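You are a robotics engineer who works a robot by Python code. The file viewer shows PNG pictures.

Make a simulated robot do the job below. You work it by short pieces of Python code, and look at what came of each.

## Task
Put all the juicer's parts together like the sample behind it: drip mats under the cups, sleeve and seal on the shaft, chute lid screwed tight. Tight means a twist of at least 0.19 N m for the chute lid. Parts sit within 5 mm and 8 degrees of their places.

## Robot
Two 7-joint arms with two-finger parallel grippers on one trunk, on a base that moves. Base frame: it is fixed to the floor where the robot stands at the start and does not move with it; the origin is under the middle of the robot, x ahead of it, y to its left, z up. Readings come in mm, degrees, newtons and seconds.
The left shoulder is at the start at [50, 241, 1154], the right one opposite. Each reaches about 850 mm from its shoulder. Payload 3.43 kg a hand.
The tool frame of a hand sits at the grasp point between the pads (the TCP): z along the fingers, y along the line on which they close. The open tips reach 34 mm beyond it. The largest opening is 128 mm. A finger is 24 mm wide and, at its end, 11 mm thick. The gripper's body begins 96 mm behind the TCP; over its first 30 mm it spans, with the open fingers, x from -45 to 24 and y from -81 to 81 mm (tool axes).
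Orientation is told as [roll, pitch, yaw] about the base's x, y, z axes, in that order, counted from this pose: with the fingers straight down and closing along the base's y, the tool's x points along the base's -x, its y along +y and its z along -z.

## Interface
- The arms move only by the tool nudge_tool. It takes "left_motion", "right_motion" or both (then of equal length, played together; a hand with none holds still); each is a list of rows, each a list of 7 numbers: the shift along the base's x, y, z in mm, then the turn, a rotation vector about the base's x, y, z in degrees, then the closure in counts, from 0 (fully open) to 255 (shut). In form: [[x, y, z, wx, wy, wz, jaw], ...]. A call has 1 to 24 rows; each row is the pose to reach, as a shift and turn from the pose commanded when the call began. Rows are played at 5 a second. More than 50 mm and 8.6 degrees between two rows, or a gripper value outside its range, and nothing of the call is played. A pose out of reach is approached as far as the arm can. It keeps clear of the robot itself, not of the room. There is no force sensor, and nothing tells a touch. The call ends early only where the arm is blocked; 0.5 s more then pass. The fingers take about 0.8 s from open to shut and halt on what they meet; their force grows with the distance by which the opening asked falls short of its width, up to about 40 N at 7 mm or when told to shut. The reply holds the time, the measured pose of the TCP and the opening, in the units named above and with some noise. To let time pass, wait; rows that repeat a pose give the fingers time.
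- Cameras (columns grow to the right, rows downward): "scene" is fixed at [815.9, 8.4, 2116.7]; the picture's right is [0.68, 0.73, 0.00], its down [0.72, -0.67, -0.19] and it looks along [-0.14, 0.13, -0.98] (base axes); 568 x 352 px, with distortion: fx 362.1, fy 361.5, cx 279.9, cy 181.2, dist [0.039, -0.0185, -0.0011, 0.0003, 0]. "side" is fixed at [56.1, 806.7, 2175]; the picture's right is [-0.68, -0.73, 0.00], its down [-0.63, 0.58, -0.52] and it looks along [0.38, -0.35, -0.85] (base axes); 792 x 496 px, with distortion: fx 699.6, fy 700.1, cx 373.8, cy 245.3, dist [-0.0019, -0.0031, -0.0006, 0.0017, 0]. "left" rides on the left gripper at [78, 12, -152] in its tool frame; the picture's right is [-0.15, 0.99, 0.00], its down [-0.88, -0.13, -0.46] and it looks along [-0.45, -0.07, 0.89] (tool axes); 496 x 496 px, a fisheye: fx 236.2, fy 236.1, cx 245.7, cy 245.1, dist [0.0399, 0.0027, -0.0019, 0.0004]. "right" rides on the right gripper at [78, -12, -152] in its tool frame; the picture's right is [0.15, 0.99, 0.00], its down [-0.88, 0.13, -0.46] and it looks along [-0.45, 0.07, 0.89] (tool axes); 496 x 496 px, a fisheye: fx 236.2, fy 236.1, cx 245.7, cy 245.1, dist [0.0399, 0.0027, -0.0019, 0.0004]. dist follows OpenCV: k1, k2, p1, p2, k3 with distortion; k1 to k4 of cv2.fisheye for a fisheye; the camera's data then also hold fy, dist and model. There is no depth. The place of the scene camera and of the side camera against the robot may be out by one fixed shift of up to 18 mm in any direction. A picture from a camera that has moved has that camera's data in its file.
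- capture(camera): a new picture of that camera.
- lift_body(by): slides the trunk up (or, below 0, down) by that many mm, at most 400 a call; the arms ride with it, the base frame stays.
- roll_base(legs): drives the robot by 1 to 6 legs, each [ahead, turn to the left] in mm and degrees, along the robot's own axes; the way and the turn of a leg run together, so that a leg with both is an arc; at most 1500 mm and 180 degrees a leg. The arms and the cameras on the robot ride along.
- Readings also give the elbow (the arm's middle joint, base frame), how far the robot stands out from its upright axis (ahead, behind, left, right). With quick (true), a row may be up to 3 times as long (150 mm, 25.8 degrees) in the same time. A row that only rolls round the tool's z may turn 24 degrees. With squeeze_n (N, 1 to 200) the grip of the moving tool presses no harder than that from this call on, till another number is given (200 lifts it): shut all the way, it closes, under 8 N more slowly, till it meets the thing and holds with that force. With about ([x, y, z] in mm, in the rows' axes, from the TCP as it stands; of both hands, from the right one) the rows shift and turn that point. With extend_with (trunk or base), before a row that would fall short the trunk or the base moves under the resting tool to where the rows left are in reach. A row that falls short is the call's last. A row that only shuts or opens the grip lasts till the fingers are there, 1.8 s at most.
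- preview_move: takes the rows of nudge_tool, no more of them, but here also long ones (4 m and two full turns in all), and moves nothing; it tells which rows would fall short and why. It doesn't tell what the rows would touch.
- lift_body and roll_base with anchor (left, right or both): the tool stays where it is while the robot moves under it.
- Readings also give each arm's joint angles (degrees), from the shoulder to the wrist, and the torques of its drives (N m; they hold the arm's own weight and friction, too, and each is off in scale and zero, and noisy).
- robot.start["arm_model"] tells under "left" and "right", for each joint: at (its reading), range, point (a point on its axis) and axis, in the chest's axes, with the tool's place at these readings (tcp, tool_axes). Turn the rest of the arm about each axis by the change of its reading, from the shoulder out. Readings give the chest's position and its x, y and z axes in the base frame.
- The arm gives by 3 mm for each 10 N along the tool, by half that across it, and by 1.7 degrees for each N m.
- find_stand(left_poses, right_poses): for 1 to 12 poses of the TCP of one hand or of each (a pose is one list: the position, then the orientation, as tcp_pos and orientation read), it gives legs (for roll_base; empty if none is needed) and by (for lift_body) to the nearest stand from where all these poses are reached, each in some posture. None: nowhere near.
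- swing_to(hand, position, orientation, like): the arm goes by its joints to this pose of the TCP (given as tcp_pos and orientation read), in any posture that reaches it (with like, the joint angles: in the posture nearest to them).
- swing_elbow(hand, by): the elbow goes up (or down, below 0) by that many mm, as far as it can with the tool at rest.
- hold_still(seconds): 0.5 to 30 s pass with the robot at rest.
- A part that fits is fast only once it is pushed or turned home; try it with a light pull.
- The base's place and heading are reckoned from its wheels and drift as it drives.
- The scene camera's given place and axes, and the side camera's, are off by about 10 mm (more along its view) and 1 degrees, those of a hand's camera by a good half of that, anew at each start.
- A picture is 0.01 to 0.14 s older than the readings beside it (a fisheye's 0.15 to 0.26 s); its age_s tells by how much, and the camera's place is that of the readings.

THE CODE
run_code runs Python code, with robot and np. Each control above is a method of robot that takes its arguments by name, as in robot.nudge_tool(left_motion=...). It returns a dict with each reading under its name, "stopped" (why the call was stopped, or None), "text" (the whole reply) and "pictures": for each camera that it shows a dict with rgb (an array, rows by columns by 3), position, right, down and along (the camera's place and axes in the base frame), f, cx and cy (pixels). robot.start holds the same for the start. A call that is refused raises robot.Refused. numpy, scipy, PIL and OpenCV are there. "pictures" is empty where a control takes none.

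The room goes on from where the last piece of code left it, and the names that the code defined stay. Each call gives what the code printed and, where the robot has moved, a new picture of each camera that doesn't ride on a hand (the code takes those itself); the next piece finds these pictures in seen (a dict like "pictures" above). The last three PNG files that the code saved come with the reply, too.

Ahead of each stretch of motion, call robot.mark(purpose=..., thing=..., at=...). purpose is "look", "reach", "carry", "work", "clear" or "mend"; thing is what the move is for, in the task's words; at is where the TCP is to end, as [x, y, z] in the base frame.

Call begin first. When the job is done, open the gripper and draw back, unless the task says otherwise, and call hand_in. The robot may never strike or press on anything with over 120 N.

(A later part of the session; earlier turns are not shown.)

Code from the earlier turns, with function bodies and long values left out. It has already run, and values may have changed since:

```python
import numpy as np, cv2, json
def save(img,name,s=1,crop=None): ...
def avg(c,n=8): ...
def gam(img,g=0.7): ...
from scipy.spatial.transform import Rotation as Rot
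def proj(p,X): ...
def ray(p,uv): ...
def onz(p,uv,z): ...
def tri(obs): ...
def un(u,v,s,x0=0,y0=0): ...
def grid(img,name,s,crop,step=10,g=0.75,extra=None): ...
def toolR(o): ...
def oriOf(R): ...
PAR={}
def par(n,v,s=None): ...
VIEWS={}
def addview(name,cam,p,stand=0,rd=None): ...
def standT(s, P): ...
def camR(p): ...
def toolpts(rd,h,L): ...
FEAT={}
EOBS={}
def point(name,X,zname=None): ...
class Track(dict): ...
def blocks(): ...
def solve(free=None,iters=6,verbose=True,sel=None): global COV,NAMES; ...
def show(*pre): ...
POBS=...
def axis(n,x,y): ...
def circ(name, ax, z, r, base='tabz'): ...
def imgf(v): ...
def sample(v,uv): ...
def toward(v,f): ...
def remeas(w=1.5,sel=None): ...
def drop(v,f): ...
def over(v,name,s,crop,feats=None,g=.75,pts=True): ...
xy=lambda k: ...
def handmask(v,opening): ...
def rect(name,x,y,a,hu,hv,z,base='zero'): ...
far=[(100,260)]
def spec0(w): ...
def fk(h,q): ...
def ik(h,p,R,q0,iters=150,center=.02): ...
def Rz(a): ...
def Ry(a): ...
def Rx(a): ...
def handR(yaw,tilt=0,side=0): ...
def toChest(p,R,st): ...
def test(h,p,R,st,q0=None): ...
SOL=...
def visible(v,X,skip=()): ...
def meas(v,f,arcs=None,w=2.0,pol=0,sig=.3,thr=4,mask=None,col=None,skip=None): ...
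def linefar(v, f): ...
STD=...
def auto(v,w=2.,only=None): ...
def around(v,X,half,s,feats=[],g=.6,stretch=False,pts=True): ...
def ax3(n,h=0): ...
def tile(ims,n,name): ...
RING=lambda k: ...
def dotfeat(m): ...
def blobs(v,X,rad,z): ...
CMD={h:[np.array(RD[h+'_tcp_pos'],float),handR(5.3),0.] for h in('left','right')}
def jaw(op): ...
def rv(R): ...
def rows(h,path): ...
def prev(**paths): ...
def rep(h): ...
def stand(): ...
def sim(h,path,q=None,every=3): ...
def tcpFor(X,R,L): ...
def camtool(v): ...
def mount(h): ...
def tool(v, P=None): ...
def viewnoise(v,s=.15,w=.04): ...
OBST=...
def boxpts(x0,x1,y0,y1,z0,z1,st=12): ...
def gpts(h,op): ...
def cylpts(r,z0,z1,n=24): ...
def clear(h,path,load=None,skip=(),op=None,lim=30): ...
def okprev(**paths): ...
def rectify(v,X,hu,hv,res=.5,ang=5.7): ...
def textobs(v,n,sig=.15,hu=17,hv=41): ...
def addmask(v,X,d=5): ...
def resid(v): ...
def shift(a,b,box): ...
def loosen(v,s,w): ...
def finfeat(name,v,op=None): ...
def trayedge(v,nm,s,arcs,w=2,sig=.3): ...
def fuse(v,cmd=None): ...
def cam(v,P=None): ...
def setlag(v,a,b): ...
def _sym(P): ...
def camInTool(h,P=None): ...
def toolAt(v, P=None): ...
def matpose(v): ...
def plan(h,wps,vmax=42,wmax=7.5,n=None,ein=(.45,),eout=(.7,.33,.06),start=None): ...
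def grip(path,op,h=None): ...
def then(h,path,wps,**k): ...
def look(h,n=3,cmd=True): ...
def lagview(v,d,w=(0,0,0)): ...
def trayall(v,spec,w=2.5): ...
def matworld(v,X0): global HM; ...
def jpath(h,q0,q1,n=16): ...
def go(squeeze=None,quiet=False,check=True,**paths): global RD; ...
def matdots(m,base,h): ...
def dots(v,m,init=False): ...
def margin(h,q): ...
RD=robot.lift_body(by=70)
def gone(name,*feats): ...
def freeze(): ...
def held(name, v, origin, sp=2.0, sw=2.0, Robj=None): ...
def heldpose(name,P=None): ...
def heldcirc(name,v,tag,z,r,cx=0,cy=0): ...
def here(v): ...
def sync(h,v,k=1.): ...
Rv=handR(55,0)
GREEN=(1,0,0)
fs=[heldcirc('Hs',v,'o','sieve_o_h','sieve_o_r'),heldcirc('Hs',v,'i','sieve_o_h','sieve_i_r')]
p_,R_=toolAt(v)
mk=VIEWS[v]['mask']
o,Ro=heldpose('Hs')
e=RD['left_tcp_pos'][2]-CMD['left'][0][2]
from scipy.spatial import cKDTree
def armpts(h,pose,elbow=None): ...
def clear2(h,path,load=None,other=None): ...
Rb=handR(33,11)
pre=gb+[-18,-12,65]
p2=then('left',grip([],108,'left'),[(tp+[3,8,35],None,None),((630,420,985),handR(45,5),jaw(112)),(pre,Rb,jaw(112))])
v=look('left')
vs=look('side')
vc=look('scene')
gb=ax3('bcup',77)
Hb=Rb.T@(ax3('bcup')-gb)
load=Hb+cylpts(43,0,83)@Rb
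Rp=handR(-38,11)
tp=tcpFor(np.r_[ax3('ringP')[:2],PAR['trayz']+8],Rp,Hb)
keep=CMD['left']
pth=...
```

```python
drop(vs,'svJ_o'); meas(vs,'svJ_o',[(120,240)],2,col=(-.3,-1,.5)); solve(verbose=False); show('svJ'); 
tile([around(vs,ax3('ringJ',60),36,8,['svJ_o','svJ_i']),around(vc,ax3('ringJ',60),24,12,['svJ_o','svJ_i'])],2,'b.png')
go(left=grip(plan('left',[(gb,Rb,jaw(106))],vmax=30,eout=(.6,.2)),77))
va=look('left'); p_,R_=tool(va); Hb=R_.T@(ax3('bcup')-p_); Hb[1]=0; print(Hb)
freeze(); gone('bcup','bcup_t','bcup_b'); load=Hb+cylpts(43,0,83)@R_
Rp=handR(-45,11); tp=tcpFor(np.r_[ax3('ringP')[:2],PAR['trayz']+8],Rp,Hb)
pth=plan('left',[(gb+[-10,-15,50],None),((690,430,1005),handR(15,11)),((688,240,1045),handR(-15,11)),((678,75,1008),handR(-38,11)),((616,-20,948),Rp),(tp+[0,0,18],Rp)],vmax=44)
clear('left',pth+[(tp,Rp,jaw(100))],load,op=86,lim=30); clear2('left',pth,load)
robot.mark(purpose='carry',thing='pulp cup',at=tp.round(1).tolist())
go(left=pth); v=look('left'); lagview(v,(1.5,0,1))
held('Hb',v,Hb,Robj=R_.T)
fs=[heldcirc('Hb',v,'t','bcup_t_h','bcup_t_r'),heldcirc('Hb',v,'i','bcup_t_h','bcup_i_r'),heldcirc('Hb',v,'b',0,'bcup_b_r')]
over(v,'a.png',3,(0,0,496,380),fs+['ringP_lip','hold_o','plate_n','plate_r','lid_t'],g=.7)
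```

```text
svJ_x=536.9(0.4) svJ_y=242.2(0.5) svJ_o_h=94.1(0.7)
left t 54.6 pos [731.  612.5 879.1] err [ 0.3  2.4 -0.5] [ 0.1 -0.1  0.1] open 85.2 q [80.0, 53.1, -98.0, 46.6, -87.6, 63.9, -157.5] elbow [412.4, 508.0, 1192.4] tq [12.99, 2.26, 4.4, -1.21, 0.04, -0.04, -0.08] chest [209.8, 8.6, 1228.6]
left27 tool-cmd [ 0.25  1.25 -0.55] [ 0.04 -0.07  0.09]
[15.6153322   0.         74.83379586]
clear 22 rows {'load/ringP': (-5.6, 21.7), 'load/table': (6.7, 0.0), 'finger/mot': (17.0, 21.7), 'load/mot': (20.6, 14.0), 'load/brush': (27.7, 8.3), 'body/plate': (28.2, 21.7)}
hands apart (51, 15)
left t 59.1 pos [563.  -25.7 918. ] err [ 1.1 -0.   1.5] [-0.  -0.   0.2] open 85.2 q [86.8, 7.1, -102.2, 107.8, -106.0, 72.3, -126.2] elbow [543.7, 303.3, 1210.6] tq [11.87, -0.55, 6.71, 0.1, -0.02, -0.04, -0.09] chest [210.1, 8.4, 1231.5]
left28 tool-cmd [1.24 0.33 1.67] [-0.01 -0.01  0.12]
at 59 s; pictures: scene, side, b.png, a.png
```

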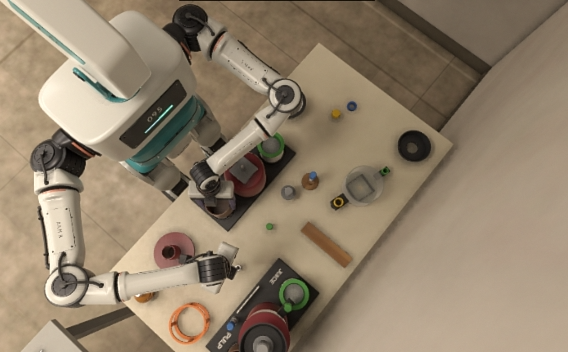

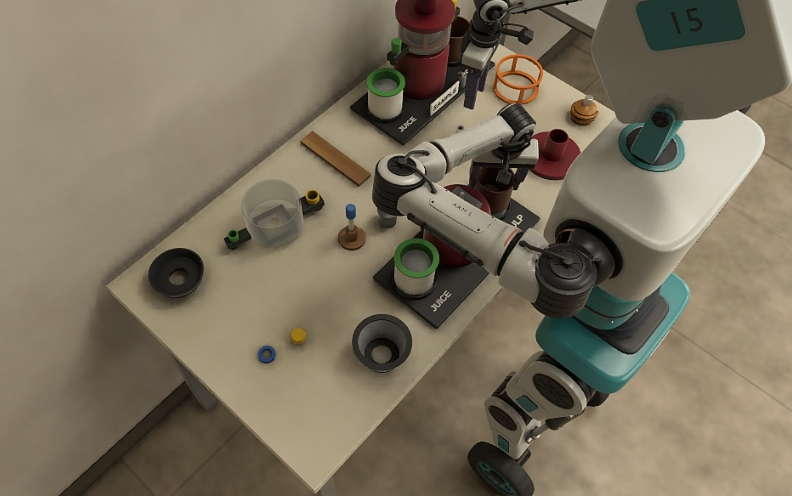

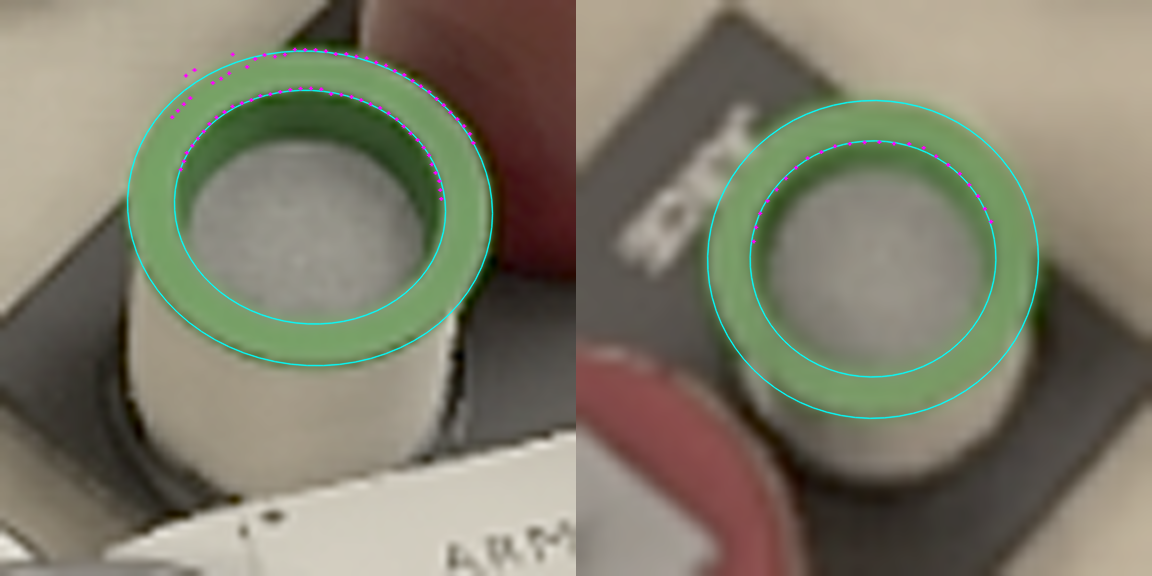

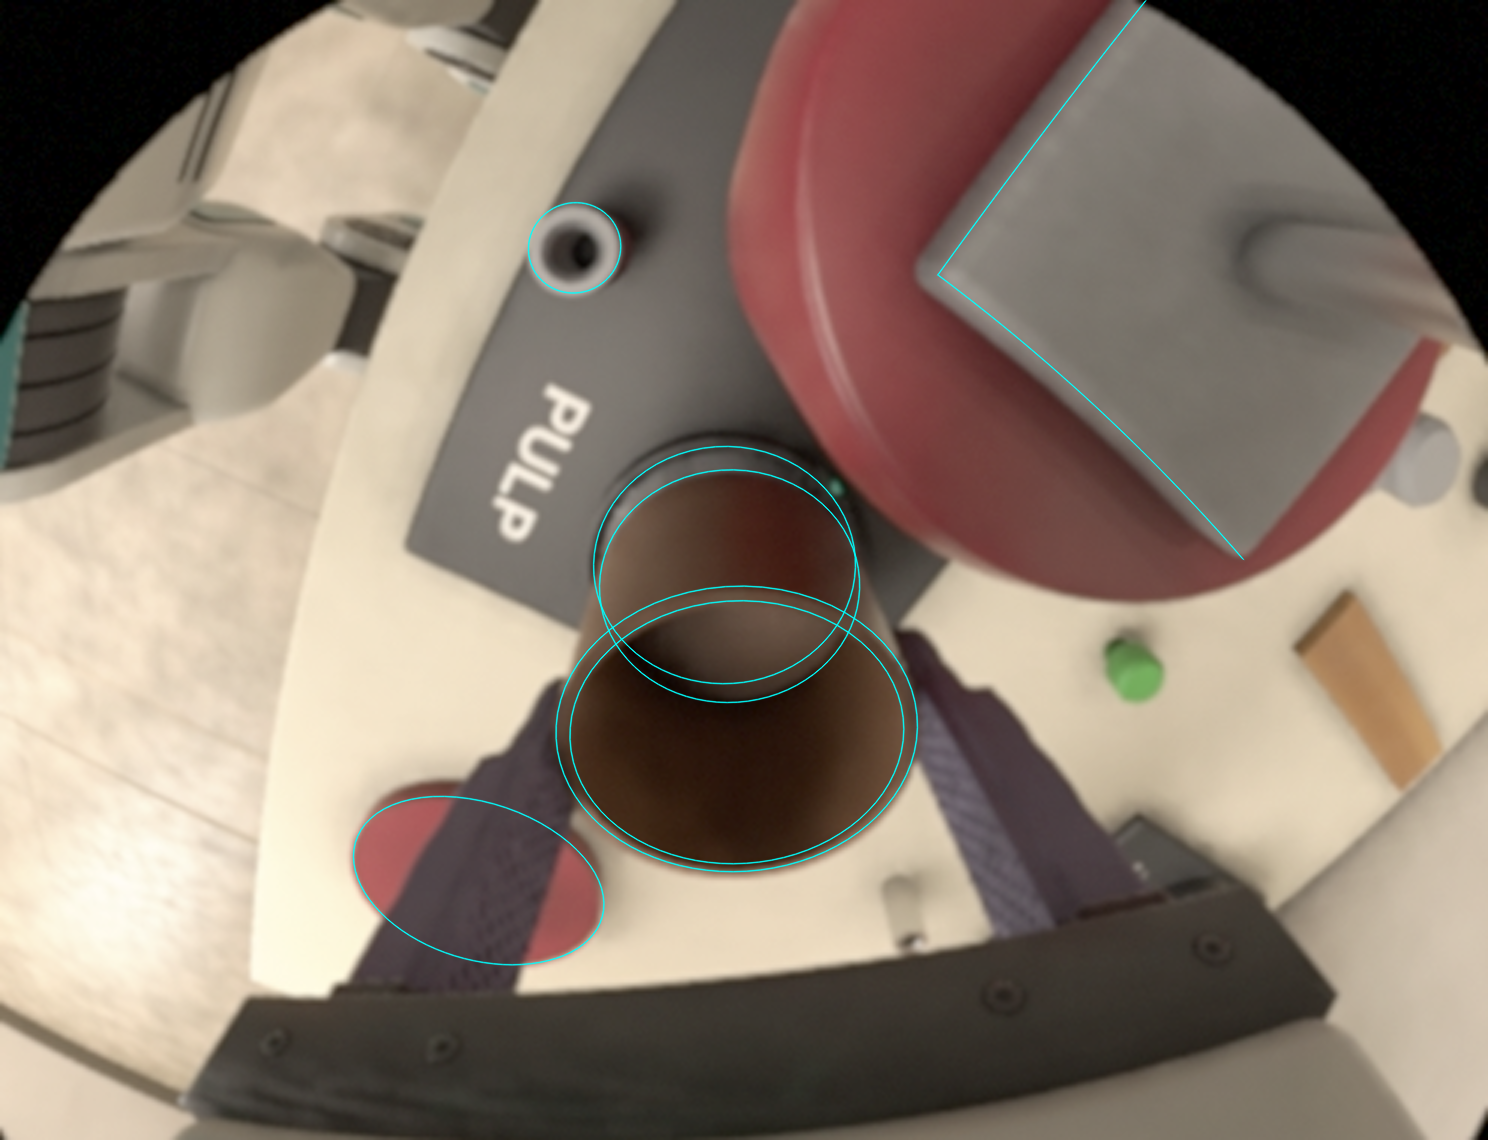

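```python
v28=v; p_,R_=toolAt(v); addmask(v,p_+load@R_.T); mk=VIEWS[v]['mask']
textobs(v,'tP'); trayall(v,{'r':[(.6,.95)],'n':[(.05,.5)]}); meas(v,'hold_o',None,2,-1); meas(v,'hold_i',[(-80,80)],2,1)
VIEWS[v]['mask']=None; meas(v,fs[0],[(130,230)],2,1); meas(v,fs[2],[(-50,50)],2,col=(-.5,0,.5),thr=1); VIEWS[v]['mask']=mk
# side lines (silhouettes) of upright cylinders
def sides(v,name,ax,z0,z1,r,w=2,pol=0,col=None,which=(1,-1),base='tabz',thr=4,sig=.3,skip=None,lean=None):
    if not isinstance(r,str): par(name+'_r',r,10); r=name+'_r'
    d=cam(v)['position'][:2]-np.array([PAR[ax+'_x'],PAR[ax+'_y']]); a0=np.arctan2(d[1],d[0]); da=np.arccos(min(.99,PAR[r]/np.linalg.norm(d))); out=[]
    for s in which:
        a=a0+s*da
        def fn(P,t,a=a,s=s):
            t=np.atleast_1d(t); z=z0+(z1-z0)*(t if s>0 else 1-t); X=np.c_[np.full(len(t),P[ax+'_x']+P[r]*np.cos(a)),np.full(len(t),P[ax+'_y']+P[r]*np.sin(a)),P[base]+z]
            if lean: X[:,0]+=P[lean+'_lx']*z/100; X[:,1]+=P[lean+'_ly']*z/100
            return X
        f=f'{name}.s{s}@{v}'; FEAT[f]=fn; q=proj(cam(v),fn(PAR,[.5,.501])); dd=q[1]-q[0]; n=np.array([-dd[1],dd[0]])
        sg=np.sign(n@(proj(cam(v),fn(PAR,.5)+[np.cos(a),np.sin(a),0])[0]-q[0]))
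        meas(v,f,[(0.02,.98)],w,pol=pol*sg,col=None if col is None else tuple(sg*np.array(col)),thr=thr,sig=sig,skip=skip); out.append(f)
    return out
PAR['brush_x'],PAR['brush_y']=714,268;PAR['brush_t_h']=123;PAR['brush_b_h']=93;PAR['bstand_x'],PAR['bstand_y']=714,268;PAR['bstand_t_r']=31
BLUE=(.7,0,-.7); par('bstem_r',5,2)
bv=['side0','right2','left1','left14','left9','right11','right1']
for vv in bv:
    sides(vv,'bhead','brush',98,118,'brush_t_r',4,col=BLUE); meas(vv,'brush_t',[(130,230)],4,col=BLUE)
for vv in('side0','left14','left9','left1'): meas(vv,'bstand_t',[(110,250)] if vv!='side0' else [(90,140),(220,270)],3,1)
solve();remeas(1.5);solve(); resid(v); show(v,'Hb','brush','bstand','hold','ringP_x','ringP_y')
tile([around(vv,ax3('brush',75),48,4,[f for a,f in EOBS if a==vv and f.startswith(('bhead','brush','bstand'))]+['brush_b','bstand_n']) for vv in bv+['left13']],4,'a.png')
```

```text
{'scene0': 0.19, 'side0': 0.21, 'left0': 0.21, 'right0': 0.19, 'left1': 0.31, 'right1': 0.18, 'right2': 0.23, 'right3': 0.2, 'side1': 0.21, 'right4': 0.12, 'right7': 0.07, 'left10': 0.15, 'left9': 0.24, 'right11': 0.15, 'left13': 0.18, 'side15': 0.1, 'scene16': 0.19, 'left14': 0.19, 'left18': 0.08, 'left23': 0.06, 'left28': 0.23, 'side20': 0.1, 'scene21': 0.15, 'left19': 0.18, 'side25': 0.24, 'scene26': 0.15, 'left24': 0.21} step 0.01
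{'scene0': 0.19, 'side0': 0.21, 'left0': 0.21, 'right0': 0.18, 'left1': 0.31, 'right1': 0.18, 'right2': 0.24, 'right3': 0.2, 'side1': 0.2, 'right4': 0.12, 'right7': 0.07, 'left10': 0.15, 'left9': 0.22, 'right11': 0.15, 'left13': 0.18, 'side15': 0.1, 'scene16': 0.19, 'left14': 0.19, 'left18': 0.08, 'left23': 0.06, 'left28': 0.17, 'side20': 0.1, 'scene21': 0.15, 'left19': 0.19, 'side25': 0.24, 'scene26': 0.15, 'left24': 0.21} step 0.004
tP [0.06 0.2 ]; tray.r@left28 42 0.03 0.09; tray.n@left28 58 0.08 0.18; hold_o 62 0.06 0.3; hold_i 17 0.0 0.27; 
left28_dx=-0.0(0.3) left28_wx=0.1(0.1) left28_dy=0.3(0.3) left28_wy=-0.0(0.1) left28_dz=-0.1(0.3) left28_wz=0.1(0.1) left28_lag=0.1(0.2)
Hb_hx=15.2 Hb_wx=3.9 Hb_hy=-0.5 Hb_wy=-1.3 Hb_hz=73.6 Hb_wz=-0.8
brush_x=713.9(0.3) brush_y=268.3(0.3) brush_t_h=123.4(0.3) brush_t_r=10.5(0.0) brush_b_h=93.0
bstand_x=713.8(0.5) bstand_y=268.5(0.4) bstand_t_h=5.3(0.8) bstand_t_r=31.8(0.3) bstand_n_h=40.0 bstand_n_r=12.0
holder_x=465.0(0.3) holder_y=39.1(0.3) hold_o_h=47.6(0.3) hold_o_r=12.1(0.1) hold_i_r=6.6(0.1)
ringP_x=561.1(0.3)
ringP_y=-25.2(0.4)
at 59 s; pictures: a.png
```

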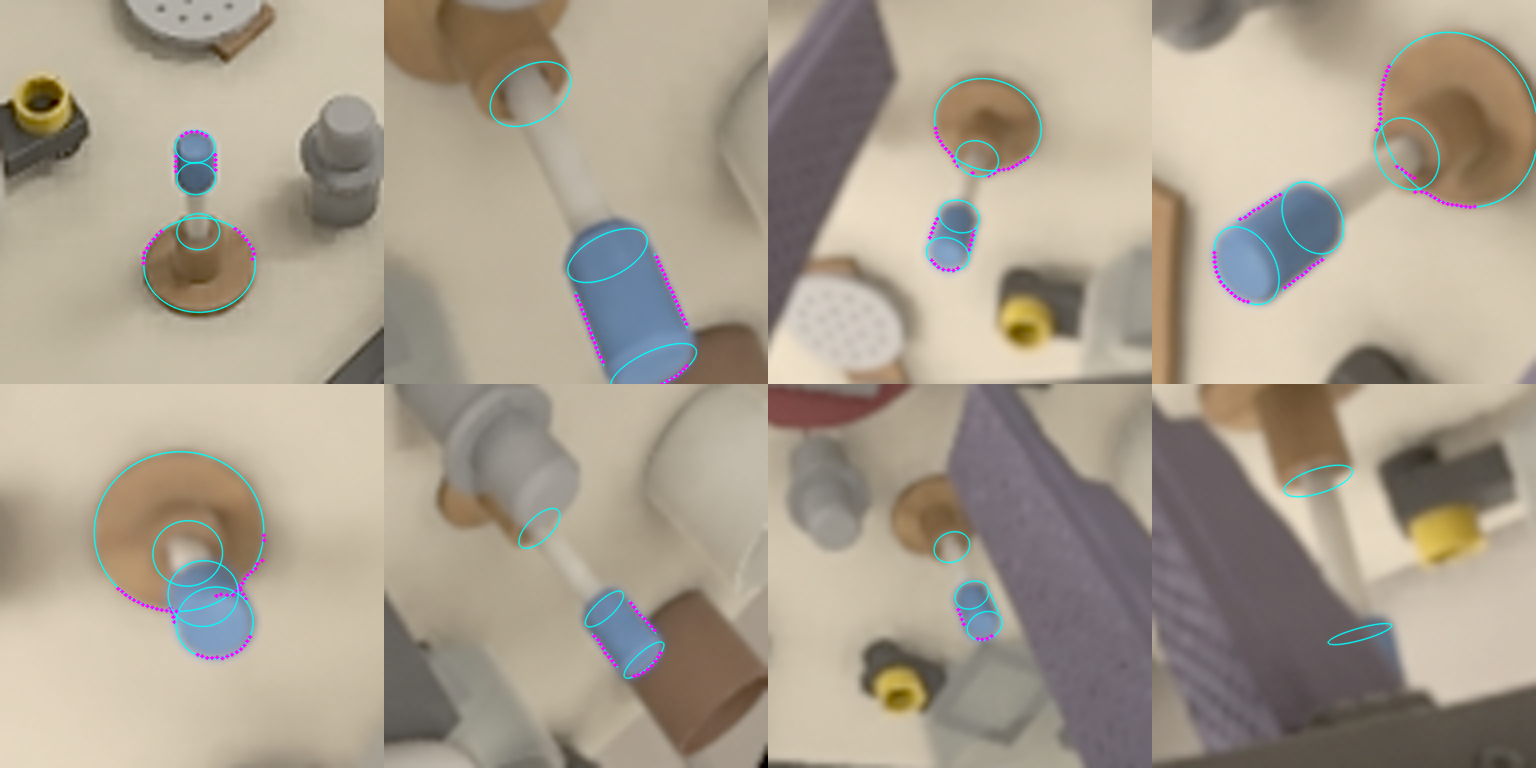

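```python
tp=tcpFor(np.r_[ax3('ringP')[:2],PAR['trayz']+8-.3],Rp,Hb); print(tp,CMD['left'][0])
p1=plan('left',[(tp+[0,0,8],Rp),(tp,Rp)],vmax=7,eout=(.6,.2))
go(left=p1)
e=RD['left_tcp_pos'][2]-CMD['left'][0][2]; print('z error',e)
assert e<3
Rbr=handR(12,-12); gbr=ax3('brush',126)+[3.5,.7,0]; pre=gbr+[-3,-6,48]
p2=then('left',grip([],100,'left'),[(tp+[0,0,48],None,None),(tp+[25,15,100],handR(-38,7),jaw(90)),((665,150,1035),handR(-10,-4),jaw(60)),(pre,Rbr,jaw(44))])
axis('cupP',*ax3('ringP')[:2]); OBST['cupP']=('cupP',20,103,43)
clear('left',p2,lim=30); clear2('left',p2); okprev(left=p2+[(gbr,Rbr,jaw(40))])
robot.mark(purpose='clear',thing='pulp cup',at=(tp+[0,0,48]).round(1).tolist())
go(left=p2[:1],quiet=True)
robot.mark(purpose='reach',thing='brush',at=gbr.round(1).tolist())
go(left=p2[1:])
v=look('left'); lagview(v,(-.7,-1.5,1.5))
circ('cupP_t','cupP',90,'bcup_t_r','trayz'); circ('cupP_i','cupP','cupP_t_h','bcup_i_r','trayz')
over(v,'a.png',3,(0,0,496,380),['cupP_t','svJ_o','str_o','brush_t','brush_b','bstand_t','push_top','push_fl','plate_f','plate_l'])
```

```text
[561.86843495 -25.90118584 898.15934439] [561.90494439 -25.68479957 916.53560661]
left t 60.2 pos [563.  -25.5 900.5] err [1.1 0.4 2.3] [-0.1 -0.1  0.2] open 85.2 q [85.1, 6.8, -103.9, 106.9, -108.2, 70.9, -126.0] elbow [543.4, 298.2, 1201.3] tq [10.06, -0.03, 4.73, 0.33, -0.07, -0.06, -0.01] chest [209.7, 8.4, 1231.6]
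z error 2.340655612289538
clear 14 rows {'finger/cupP': (-0.7, 0.0), 'finger/brush': (12.0, 13.7), 'finger/mot': (15.6, 0.7), 'body/plate': (27.8, 0.7)}
hands apart (56, 5)
left t 64.4 pos [715.2 265.5 977.2] err [0.8 2.5 0.4] [-0.3 -0.1  0.1] open 44.2 q [90.0, 30.8, -94.6, 68.7, -79.7, 94.2, -135.5] elbow [498.7, 420.5, 1228.8] tq [15.02, -0.24, 5.35, -0.24, 0.16, 0.22, -0.01] chest [210.0, 8.4, 1231.5]
left29 tool-cmd [0.26 1.55 0.11] [-0.15 -0.02  0.  ]
at 64 s; pictures: scene, side, a.png
```

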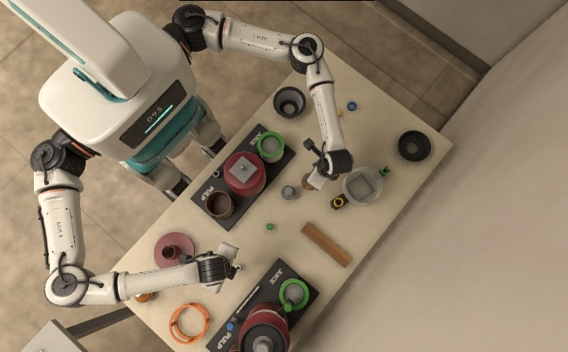

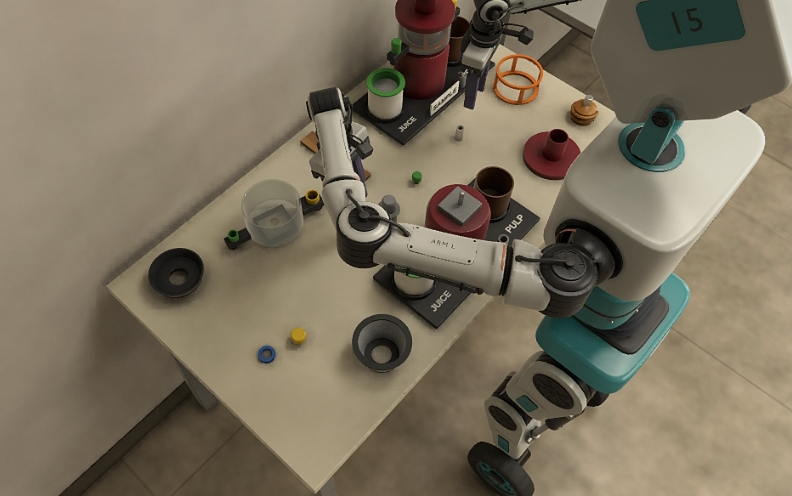

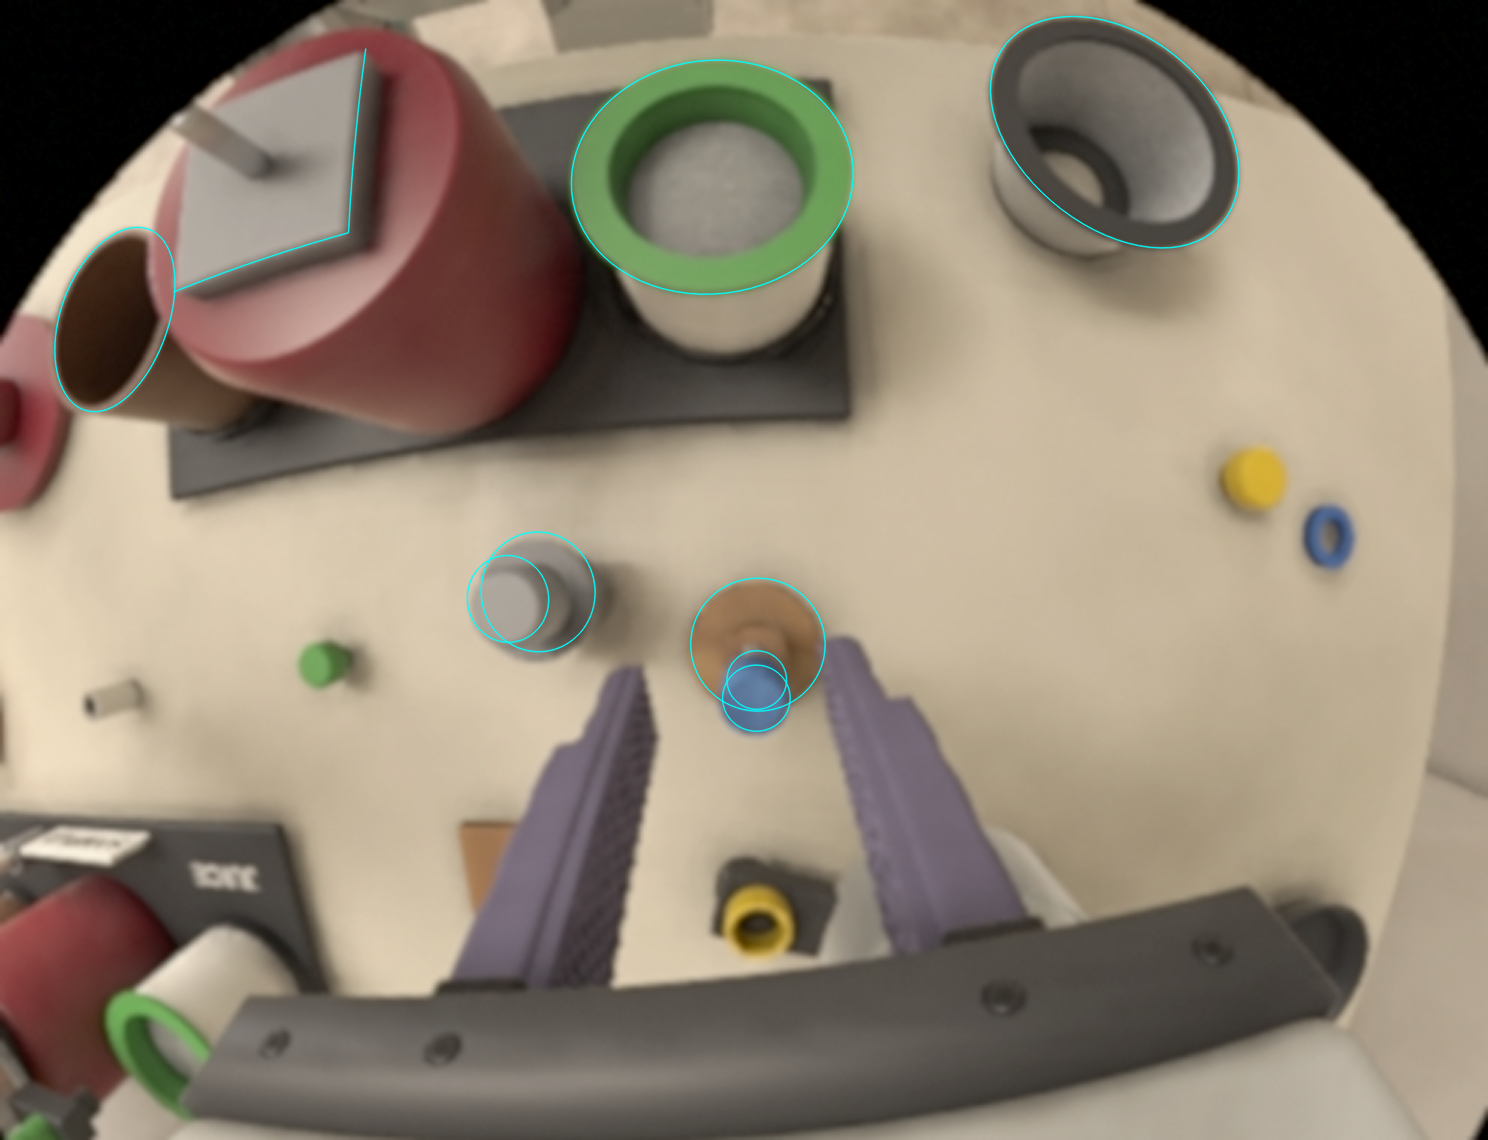

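```python
v29=v; CMD['left'][0]=CMD['left'][0]+[.4,1.0,.2]
vs=look('side'); vc=look('scene'); vr=look('right')
SOL['cupP']=('cupP',20,103,43)
for vv in(vs,vc): meas(vv,'cupP_t',[(120,240)],2,1); meas(vv,'cupP_i',[(-70,70)],2,1)
textobs(v,'tS'); trayall(v,{'f':[(.05,.95)]}); meas(v,'str_o',w=2,**STD['str_o']); meas(v,'svJ_i',far,2,1); meas(v,'svJ_o',[(-60,60)],2,col=(.5,-1,.5)); meas(v,'bstand_t',[(-100,100)],2,1); meas(v,'brush_t',[(110,250)],2,col=BLUE)
textobs(vr,'tP'); trayall(vr,{'r':[(.08,.92)],'f':[(.72,.95),(.05,.2)]}); meas(vr,'lid_t',[(95,265)],2,1)
for f in('cage_t','cage_b'): meas(vr,f,w=3,**STD[f])
solve(); show('cupP','ringP_x','ringP_y','svJ','brush')
PAR['sleeve_x'],PAR['sleeve_y']=PAR['p_sleeve_x'],PAR['p_sleeve_y']; print(FEAT['p_sleeve'](PAR,0),FEAT['p_shaft'](PAR,0))
circ('slv_t','sleeve',38,9);circ('slv_i','sleeve','slv_t_h',6);circ('slv_b','sleeve','zero','slv_t_r')
circ('shaft_t','J',200,5);circ('shaft_b','J','plate_h','shaft_t_r')
sv=['right11',vr,'right4','left28','left29','side0']
tile([around(a,ax3('sleeve',20),22,9,[],g=1.3) for a in sv]+[around(a,ax3('J',180),30,6,[],g=1.) for a in['right1','right0','left29','side0','left1',vr]],4,'a.png')
tile([around(a,ax3('sleeve',20),22,9,['slv_t','slv_i','slv_b'],g=1.3) for a in sv]+[around(a,ax3('J',180),30,6,['shaft_t','shaft_b'],g=1.) for a in['right1','right0','left29','side0','left1',vr]],4,'b.png')
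```

```text
right32 tool-cmd [ 0.8  -0.45 -0.33] [ 0.12  0.15 -0.03]
{'scene0': 0.19, 'side0': 0.21, 'left0': 0.22, 'right0': 0.19, 'left1': 0.3, 'right1': 0.18, 'right2': 0.23, 'right3': 0.2, 'side1': 0.21, 'right4': 0.12, 'right7': 0.07, 'left10': 0.14, 'left9': 0.22, 'right11': 0.15, 'left13': 0.19, 'side15': 0.11, 'scene16': 0.19, 'left14': 0.18, 'left18': 0.07, 'left23': 0.07, 'left28': 0.17, 'left29': 0.16, 'right32': 0.14, 'side20': 0.1, 'scene21': 0.15, 'left19': 0.18, 'side25': 0.3, 'scene26': 0.38, 'left24': 0.23, 'side30': 0.15, 'scene31': 0.96} step 0.006
cupP_x=562.4(0.4) cupP_y=-25.6(0.5) cupP_t_h=91.2(0.8)
ringP_x=561.2(0.3)
ringP_y=-25.3(0.4)
svJ_x=536.3(0.3) svJ_y=242.6(0.3) svJ_o_h=95.7(0.4)
brush_x=714.0(0.3) brush_y=268.1(0.3) brush_t_h=123.4(0.3) brush_t_r=10.5(0.0) brush_b_h=93.0
[[ 757.93120694 -127.85536196  839.26657456]] [[ 548.17134768  109.01136217 1000.15254053]]
at 64 s; pictures: a.png, b.png
```

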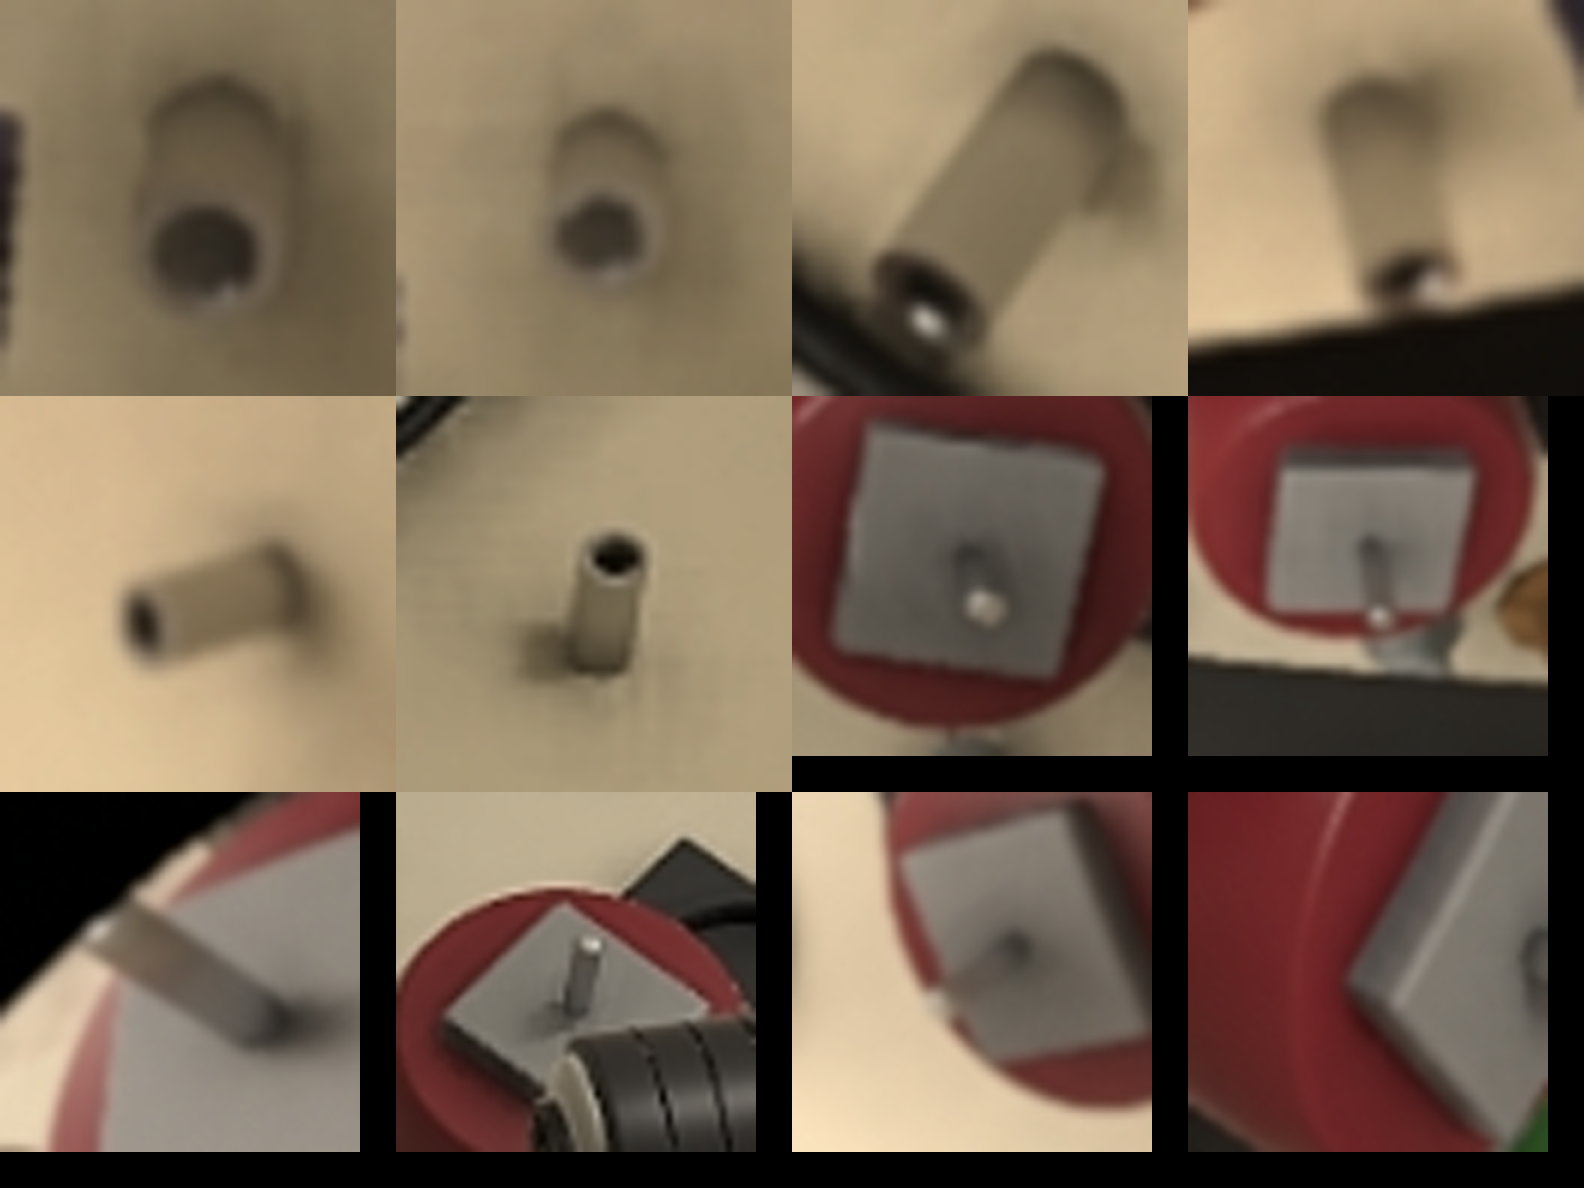

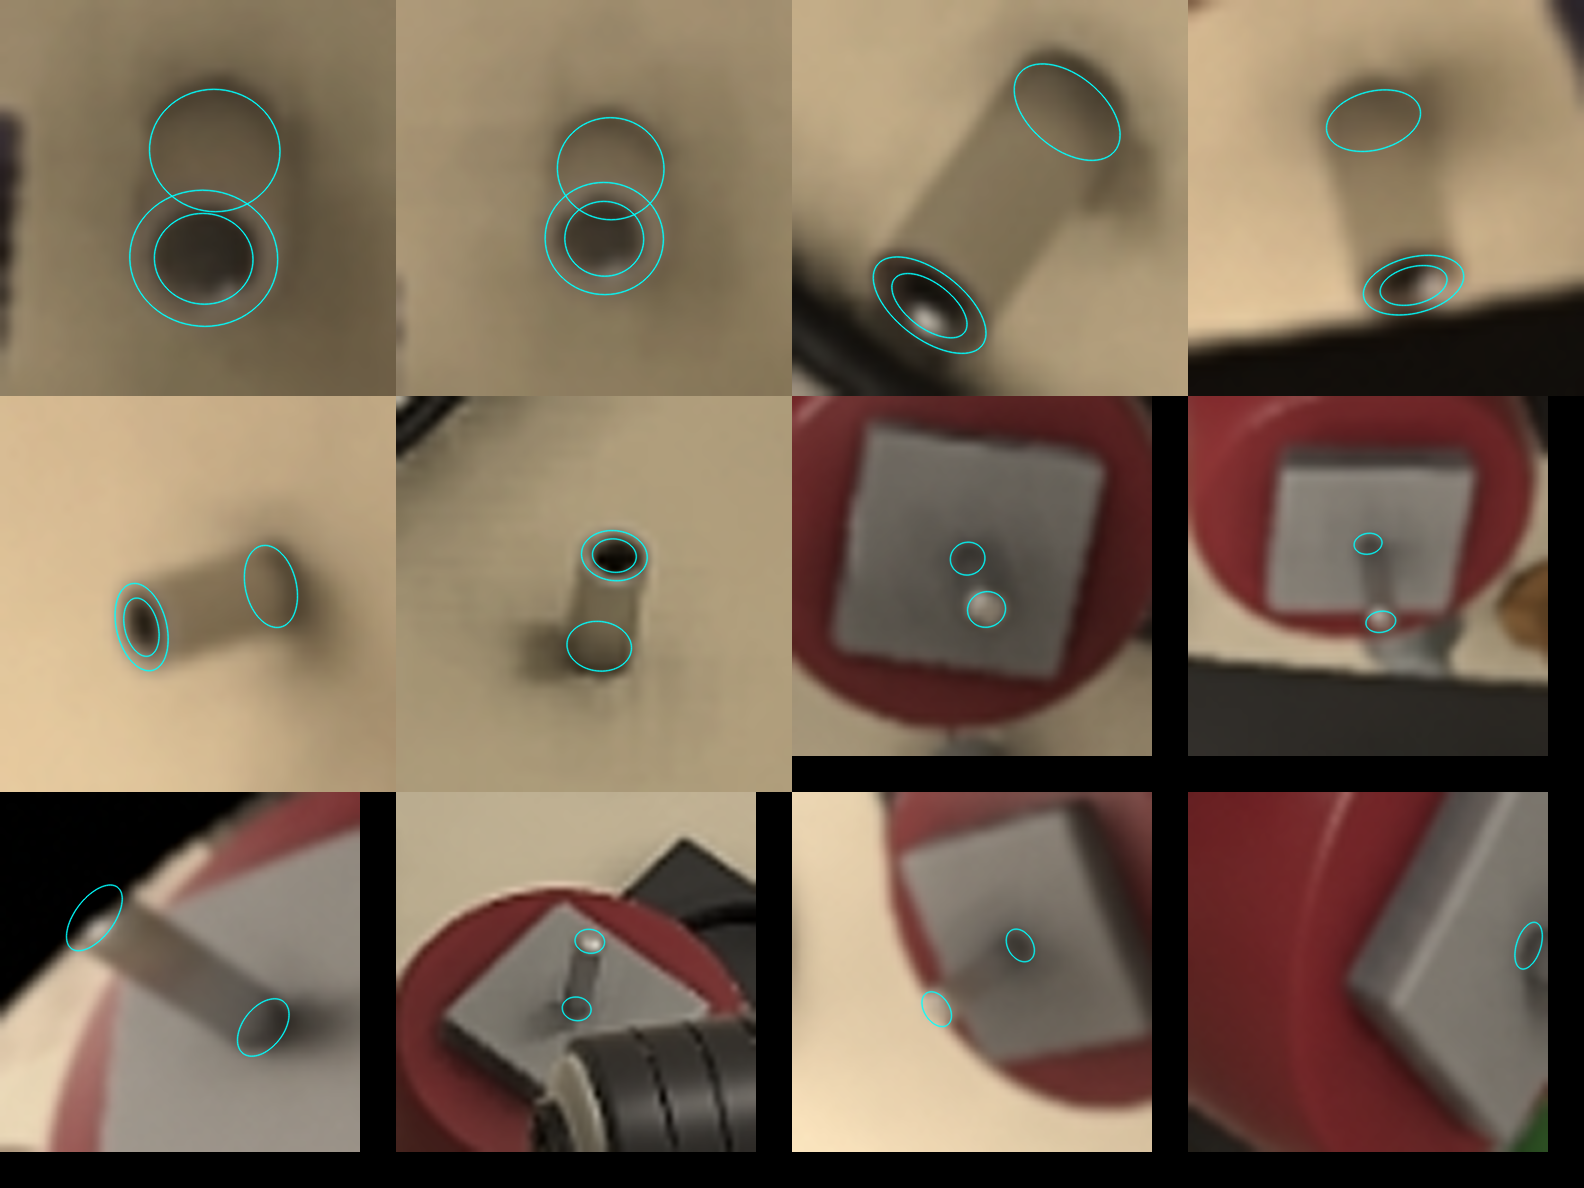

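```python
drop('scene31','cupP_i')
for a in('right11','right32','side0','left29'): meas(a,'slv_i',None if a[0]!='r' else [(-130,130)],2,1,thr=3)
for a in('right4','left29','side0'): sides(a,'slv','sleeve',10,32,'slv_t_r',2,pol=1,thr=2.5)
POBS[:]=[o for o in POBS if o[1] not in('p_sleeve',)]
for a in('left29','side0','left28'): sides(a,'shaft','J',170,192,'shaft_t_r',2.5,pol=1,thr=2,sig=.5)
solve();remeas(1.3);solve(); show('sleeve','slv','J_','shaft','plate','tabz')
tile([around(a,ax3('sleeve',20),22,7,['slv_t','slv_b']+[f for b,f in EOBS if b==a and f.startswith('slv')],g=1.3) for a in['right11','right32','right4','left29','side0']]+[around(a,ax3('J',180),50,3,['shaft_t','shaft_b']+[f for b,f in EOBS if b==a and f.startswith('shaft')],g=1.) for a in['left29','left28','side0']],4,'b.png')
```

```text
{'scene0': 0.19, 'side0': 0.22, 'left0': 0.22, 'right0': 0.19, 'left1': 0.3, 'right1': 0.18, 'right2': 0.23, 'right3': 0.21, 'side1': 0.21, 'right4': 0.11, 'right7': 0.07, 'left10': 0.15, 'left9': 0.24, 'right11': 0.16, 'left13': 0.19, 'side15': 0.11, 'scene16': 0.2, 'left14': 0.17, 'left18': 0.07, 'left23': 0.07, 'left28': 0.17, 'left29': 0.16, 'right32': 0.14, 'side20': 0.1, 'scene21': 0.13, 'left19': 0.18, 'side25': 0.29, 'scene26': 0.33, 'left24': 0.21, 'side30': 0.21, 'scene31': 1.11} step 0.004
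{'scene0': 0.19, 'side0': 0.21, 'left0': 0.22, 'right0': 0.19, 'left1': 0.3, 'right1': 0.17, 'right2': 0.23, 'right3': 0.21, 'side1': 0.21, 'right4': 0.11, 'right7': 0.07, 'left10': 0.15, 'left9': 0.24, 'right11': 0.15, 'left13': 0.19, 'side15': 0.11, 'scene16': 0.2, 'left14': 0.18, 'left18': 0.07, 'left23': 0.07, 'left28': 0.17, 'left29': 0.17, 'right32': 0.13, 'side20': 0.1, 'scene21': 0.13, 'left19': 0.18, 'side25': 0.29, 'scene26': 0.34, 'left24': 0.21, 'side30': 0.23, 'scene31': 0.42} step 0.003
sleeve_x=758.0(0.3) sleeve_y=-128.0(0.3)
slv_t_h=37.3(0.4) slv_t_r=9.2(0.1) slv_i_r=6.2(0.1)
J_x=548.1(0.3) J_y=109.2(0.2)
shaft_t_h=200.0 shaft_t_r=4.8(0.1)
plate_x=548.2(0.3) plate_y=109.1(0.2) plate_a=5.5(0.1) plate_hu=33.6(0.2) plate_hv=33.9(0.1) plate_h=160.0(0.3)
tabz=802.3(0.6)
at 64 s; pictures: b.png
```

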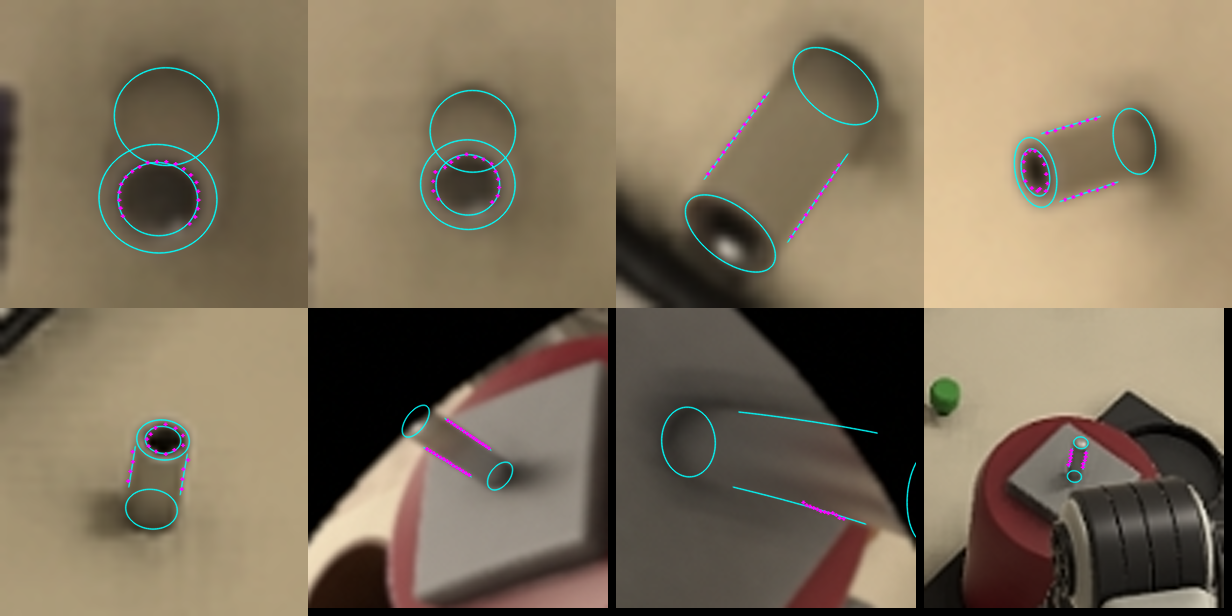

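```python
CMD['right'][0]=CMD['right'][0]+[.4,-.5,-.3]; CMD['right'][1]=Rot.from_rotvec(np.radians([.1,.15,0])).as_matrix()@CMD['right'][1]
gbr=tcpFor(ax3('brush',108),Rbr,[0,0,18]); gs=ax3('sleeve',18+34); Rs=handR(22,0)
pr=plan('right',[(gs+[0,0,40],Rs,jaw(40)),(gs,Rs,jaw(34))],vmax=36,eout=(.6,.25,.08))
pl=plan('left',[(gbr,Rbr,jaw(36))],vmax=25,n=len(pr),eout=(.6,.25,.08))
clear('left',pl,lim=25);clear('right',pr,lim=25)
robot.mark(purpose='reach',thing='brush and sleeve',at=gbr.round(1).tolist())
go(left=grip(pl,12),right=grip(pr,9))
va=look('left'); vb=look('right')
p_,R_=tool(va); Hbr=R_.T@(ax3('brush',6)-p_); Hbr[1]=0; Rbr0=R_.T; print(Hbr)
p_,R_=tool(vb); Hsl=R_.T@(ax3('sleeve')-p_); Hsl[1]=0; Rsl0=R_.T; print(Hsl)
freeze()
tile([around(va,ax3('brush',90),70,5,['brush_t','brush_b','bstand_t']),around(vb,ax3('sleeve',30),70,5,['slv_t','slv_i','slv_b'])],2,'a.png')
```

```text
clear 7 rows {'finger/brush': (6.9, 1.3)}
clear 7 rows {'finger/sleeve': (7.0, 6.7), 'finger/table': (18.0, 6.7)}
left t 66.8 pos [718.7 268.  927.3] err [ 0.9 -0.9 -0.6] [-0.3  0.   0.1] open 20.4 q [85.3, 29.7, -95.8, 65.8, -82.1, 89.7, -137.7] elbow [502.1, 413.1, 1208.0] tq [15.61, -0.22, 5.68, -0.18, 0.19, 0.21, -0.04] chest [210.0, 8.4, 1231.5]
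right t 66.8 pos [ 757.9 -127.4  854.4] err [-0.1  0.6  0.1] [-0.1 -0.1 -0. ] open 17.8 q [85.4, 29.3, -109.2, 75.8, -88.8, 68.1, -149.8] elbow [572.3, -339.1, 1201.0] tq [15.85, 0.41, 6.01, -0.03, -0.01, 0.05, -0.01] chest [210.0, 8.4, 1231.5]
left33 tool-cmd [ 0.11 -0.94 -0.33] [-0.15  0.05  0.  ]
right34 tool-cmd [0.02 0.53 0.46] [ 0.   -0.08 -0.01]
[-21.39140515   0.         117.39807886]
[ 0.28816024  0.         52.46251033]
at 67 s; pictures: scene, side, a.png
```

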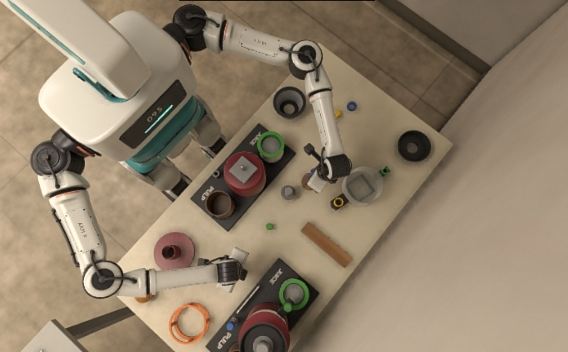

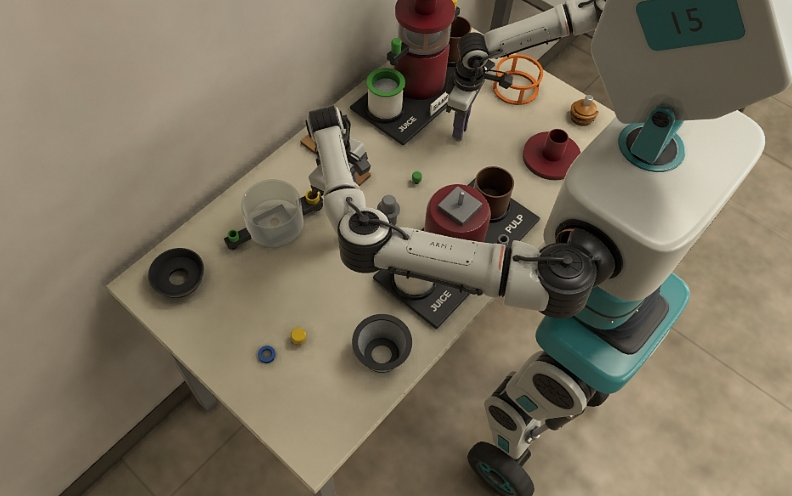

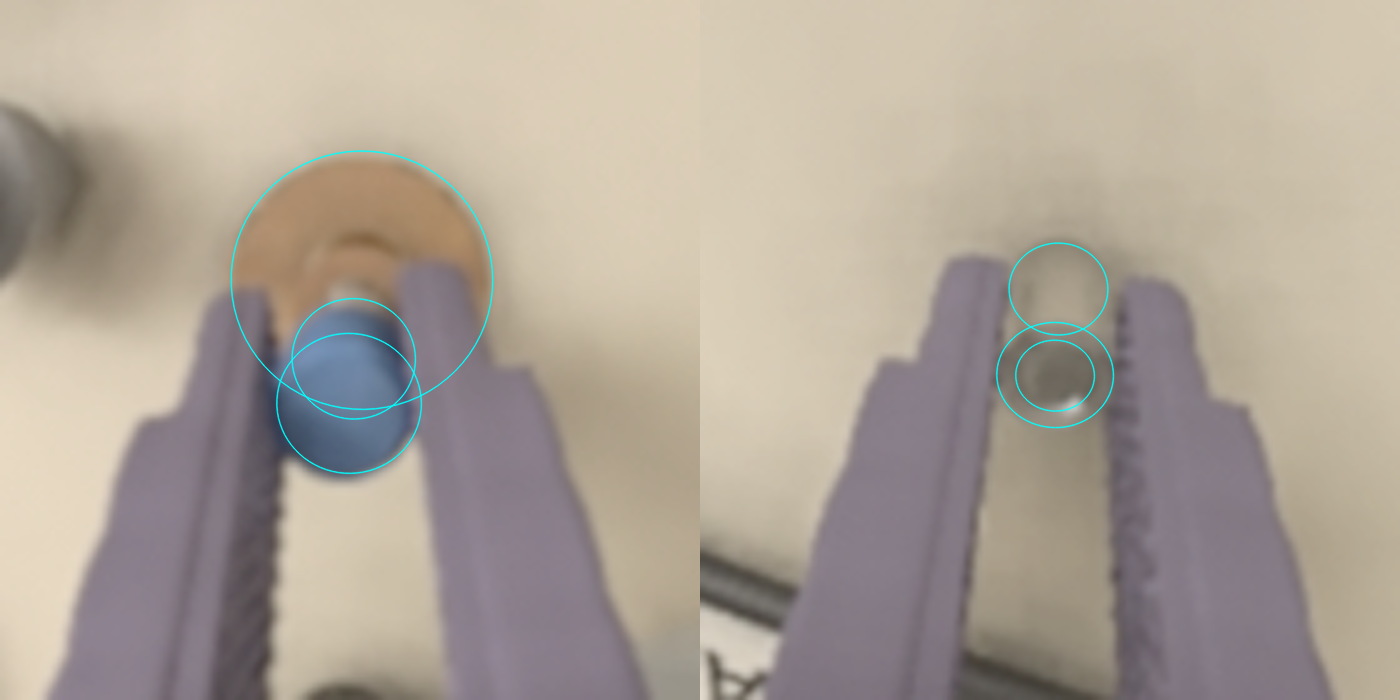

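```python
gone('brush'); gone('sleeve'); OBST['bstand']=('bstand',0,8,32); OBST['btube']=('bstand',0,42,12)
load=Hbr+np.vstack([cylpts(5.5,0,86),cylpts(10.5,86,118)])@Rbr0.T
Rh=handR(40,-12); tp=tcpFor(np.r_[ax3('holder')[:2],PAR['trayz']],Rh,Hbr); print(tp)
g=CMD['left'][0]
pth=then('left',plan('left',[(g+[0,0,48],None)],vmax=22,eout=()),[((690,258,1050),handR(16,-12)),((580,185,1112),handR(28,-12)),((485,85,1106),handR(38,-12)),(tp+[0,1,110],Rh),(tp+[0,0,50],Rh)],vmax=40,ein=(.7,))
clear('left',pth+[(tp,Rh,jaw(34))],load,lim=35,op=21); clear2('left',pth,load)
robot.mark(purpose='carry',thing='brush',at=tp.round(1).tolist())
go(left=pth); v=look('left'); lagview(v,(0,0,1.5))
held('Hr',v,Hbr,Robj=Rbr0)
fs=[heldcirc('Hr',v,'t',117.4,10.5),heldcirc('Hr',v,'h',86,10.5),heldcirc('Hr',v,'b',0,5.5)]
tile([over(v,None,2,(0,0,496,380),fs+['hold_o','cupP_t','svJ_o','plate_n','plate_r']),around(v,ax3('holder',70),40,9,fs+['hold_o','hold_i'])],2,'a.png')
```

```text
[467.64008786  41.17788271 932.90016772]
clear 19 rows {'load/btube': (-6.6, 1.7), 'load/holder': (-6.6, 18.7), 'load/bstand': (1.2, 0.0), 'load/table': (9.2, 0.0), 'finger/mot': (21.2, 18.7), 'load/mot': (22.1, 13.0), 'load/plate': (23.1, 12.0), 'load/shaft': (23.9, 10.7)}
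hands apart (162, 17)
left t 70.7 pos [468.1  39.  981.7] err [ 0.5 -2.2 -1.2] [-0.1  0.2 -0. ] open 20.4 q [100.2, 19.5, -101.8, 123.4, -77.7, 69.0, -45.2] elbow [522.5, 364.2, 1276.0] tq [11.05, 1.15, 5.88, -0.85, 0.14, -0.2, 0.01] chest [210.0, 7.7, 1226.1]
left35 tool-cmd [-0.23 -2.4  -0.7 ] [-0.02  0.12 -0.03]
at 71 s; pictures: scene, side, a.png
```

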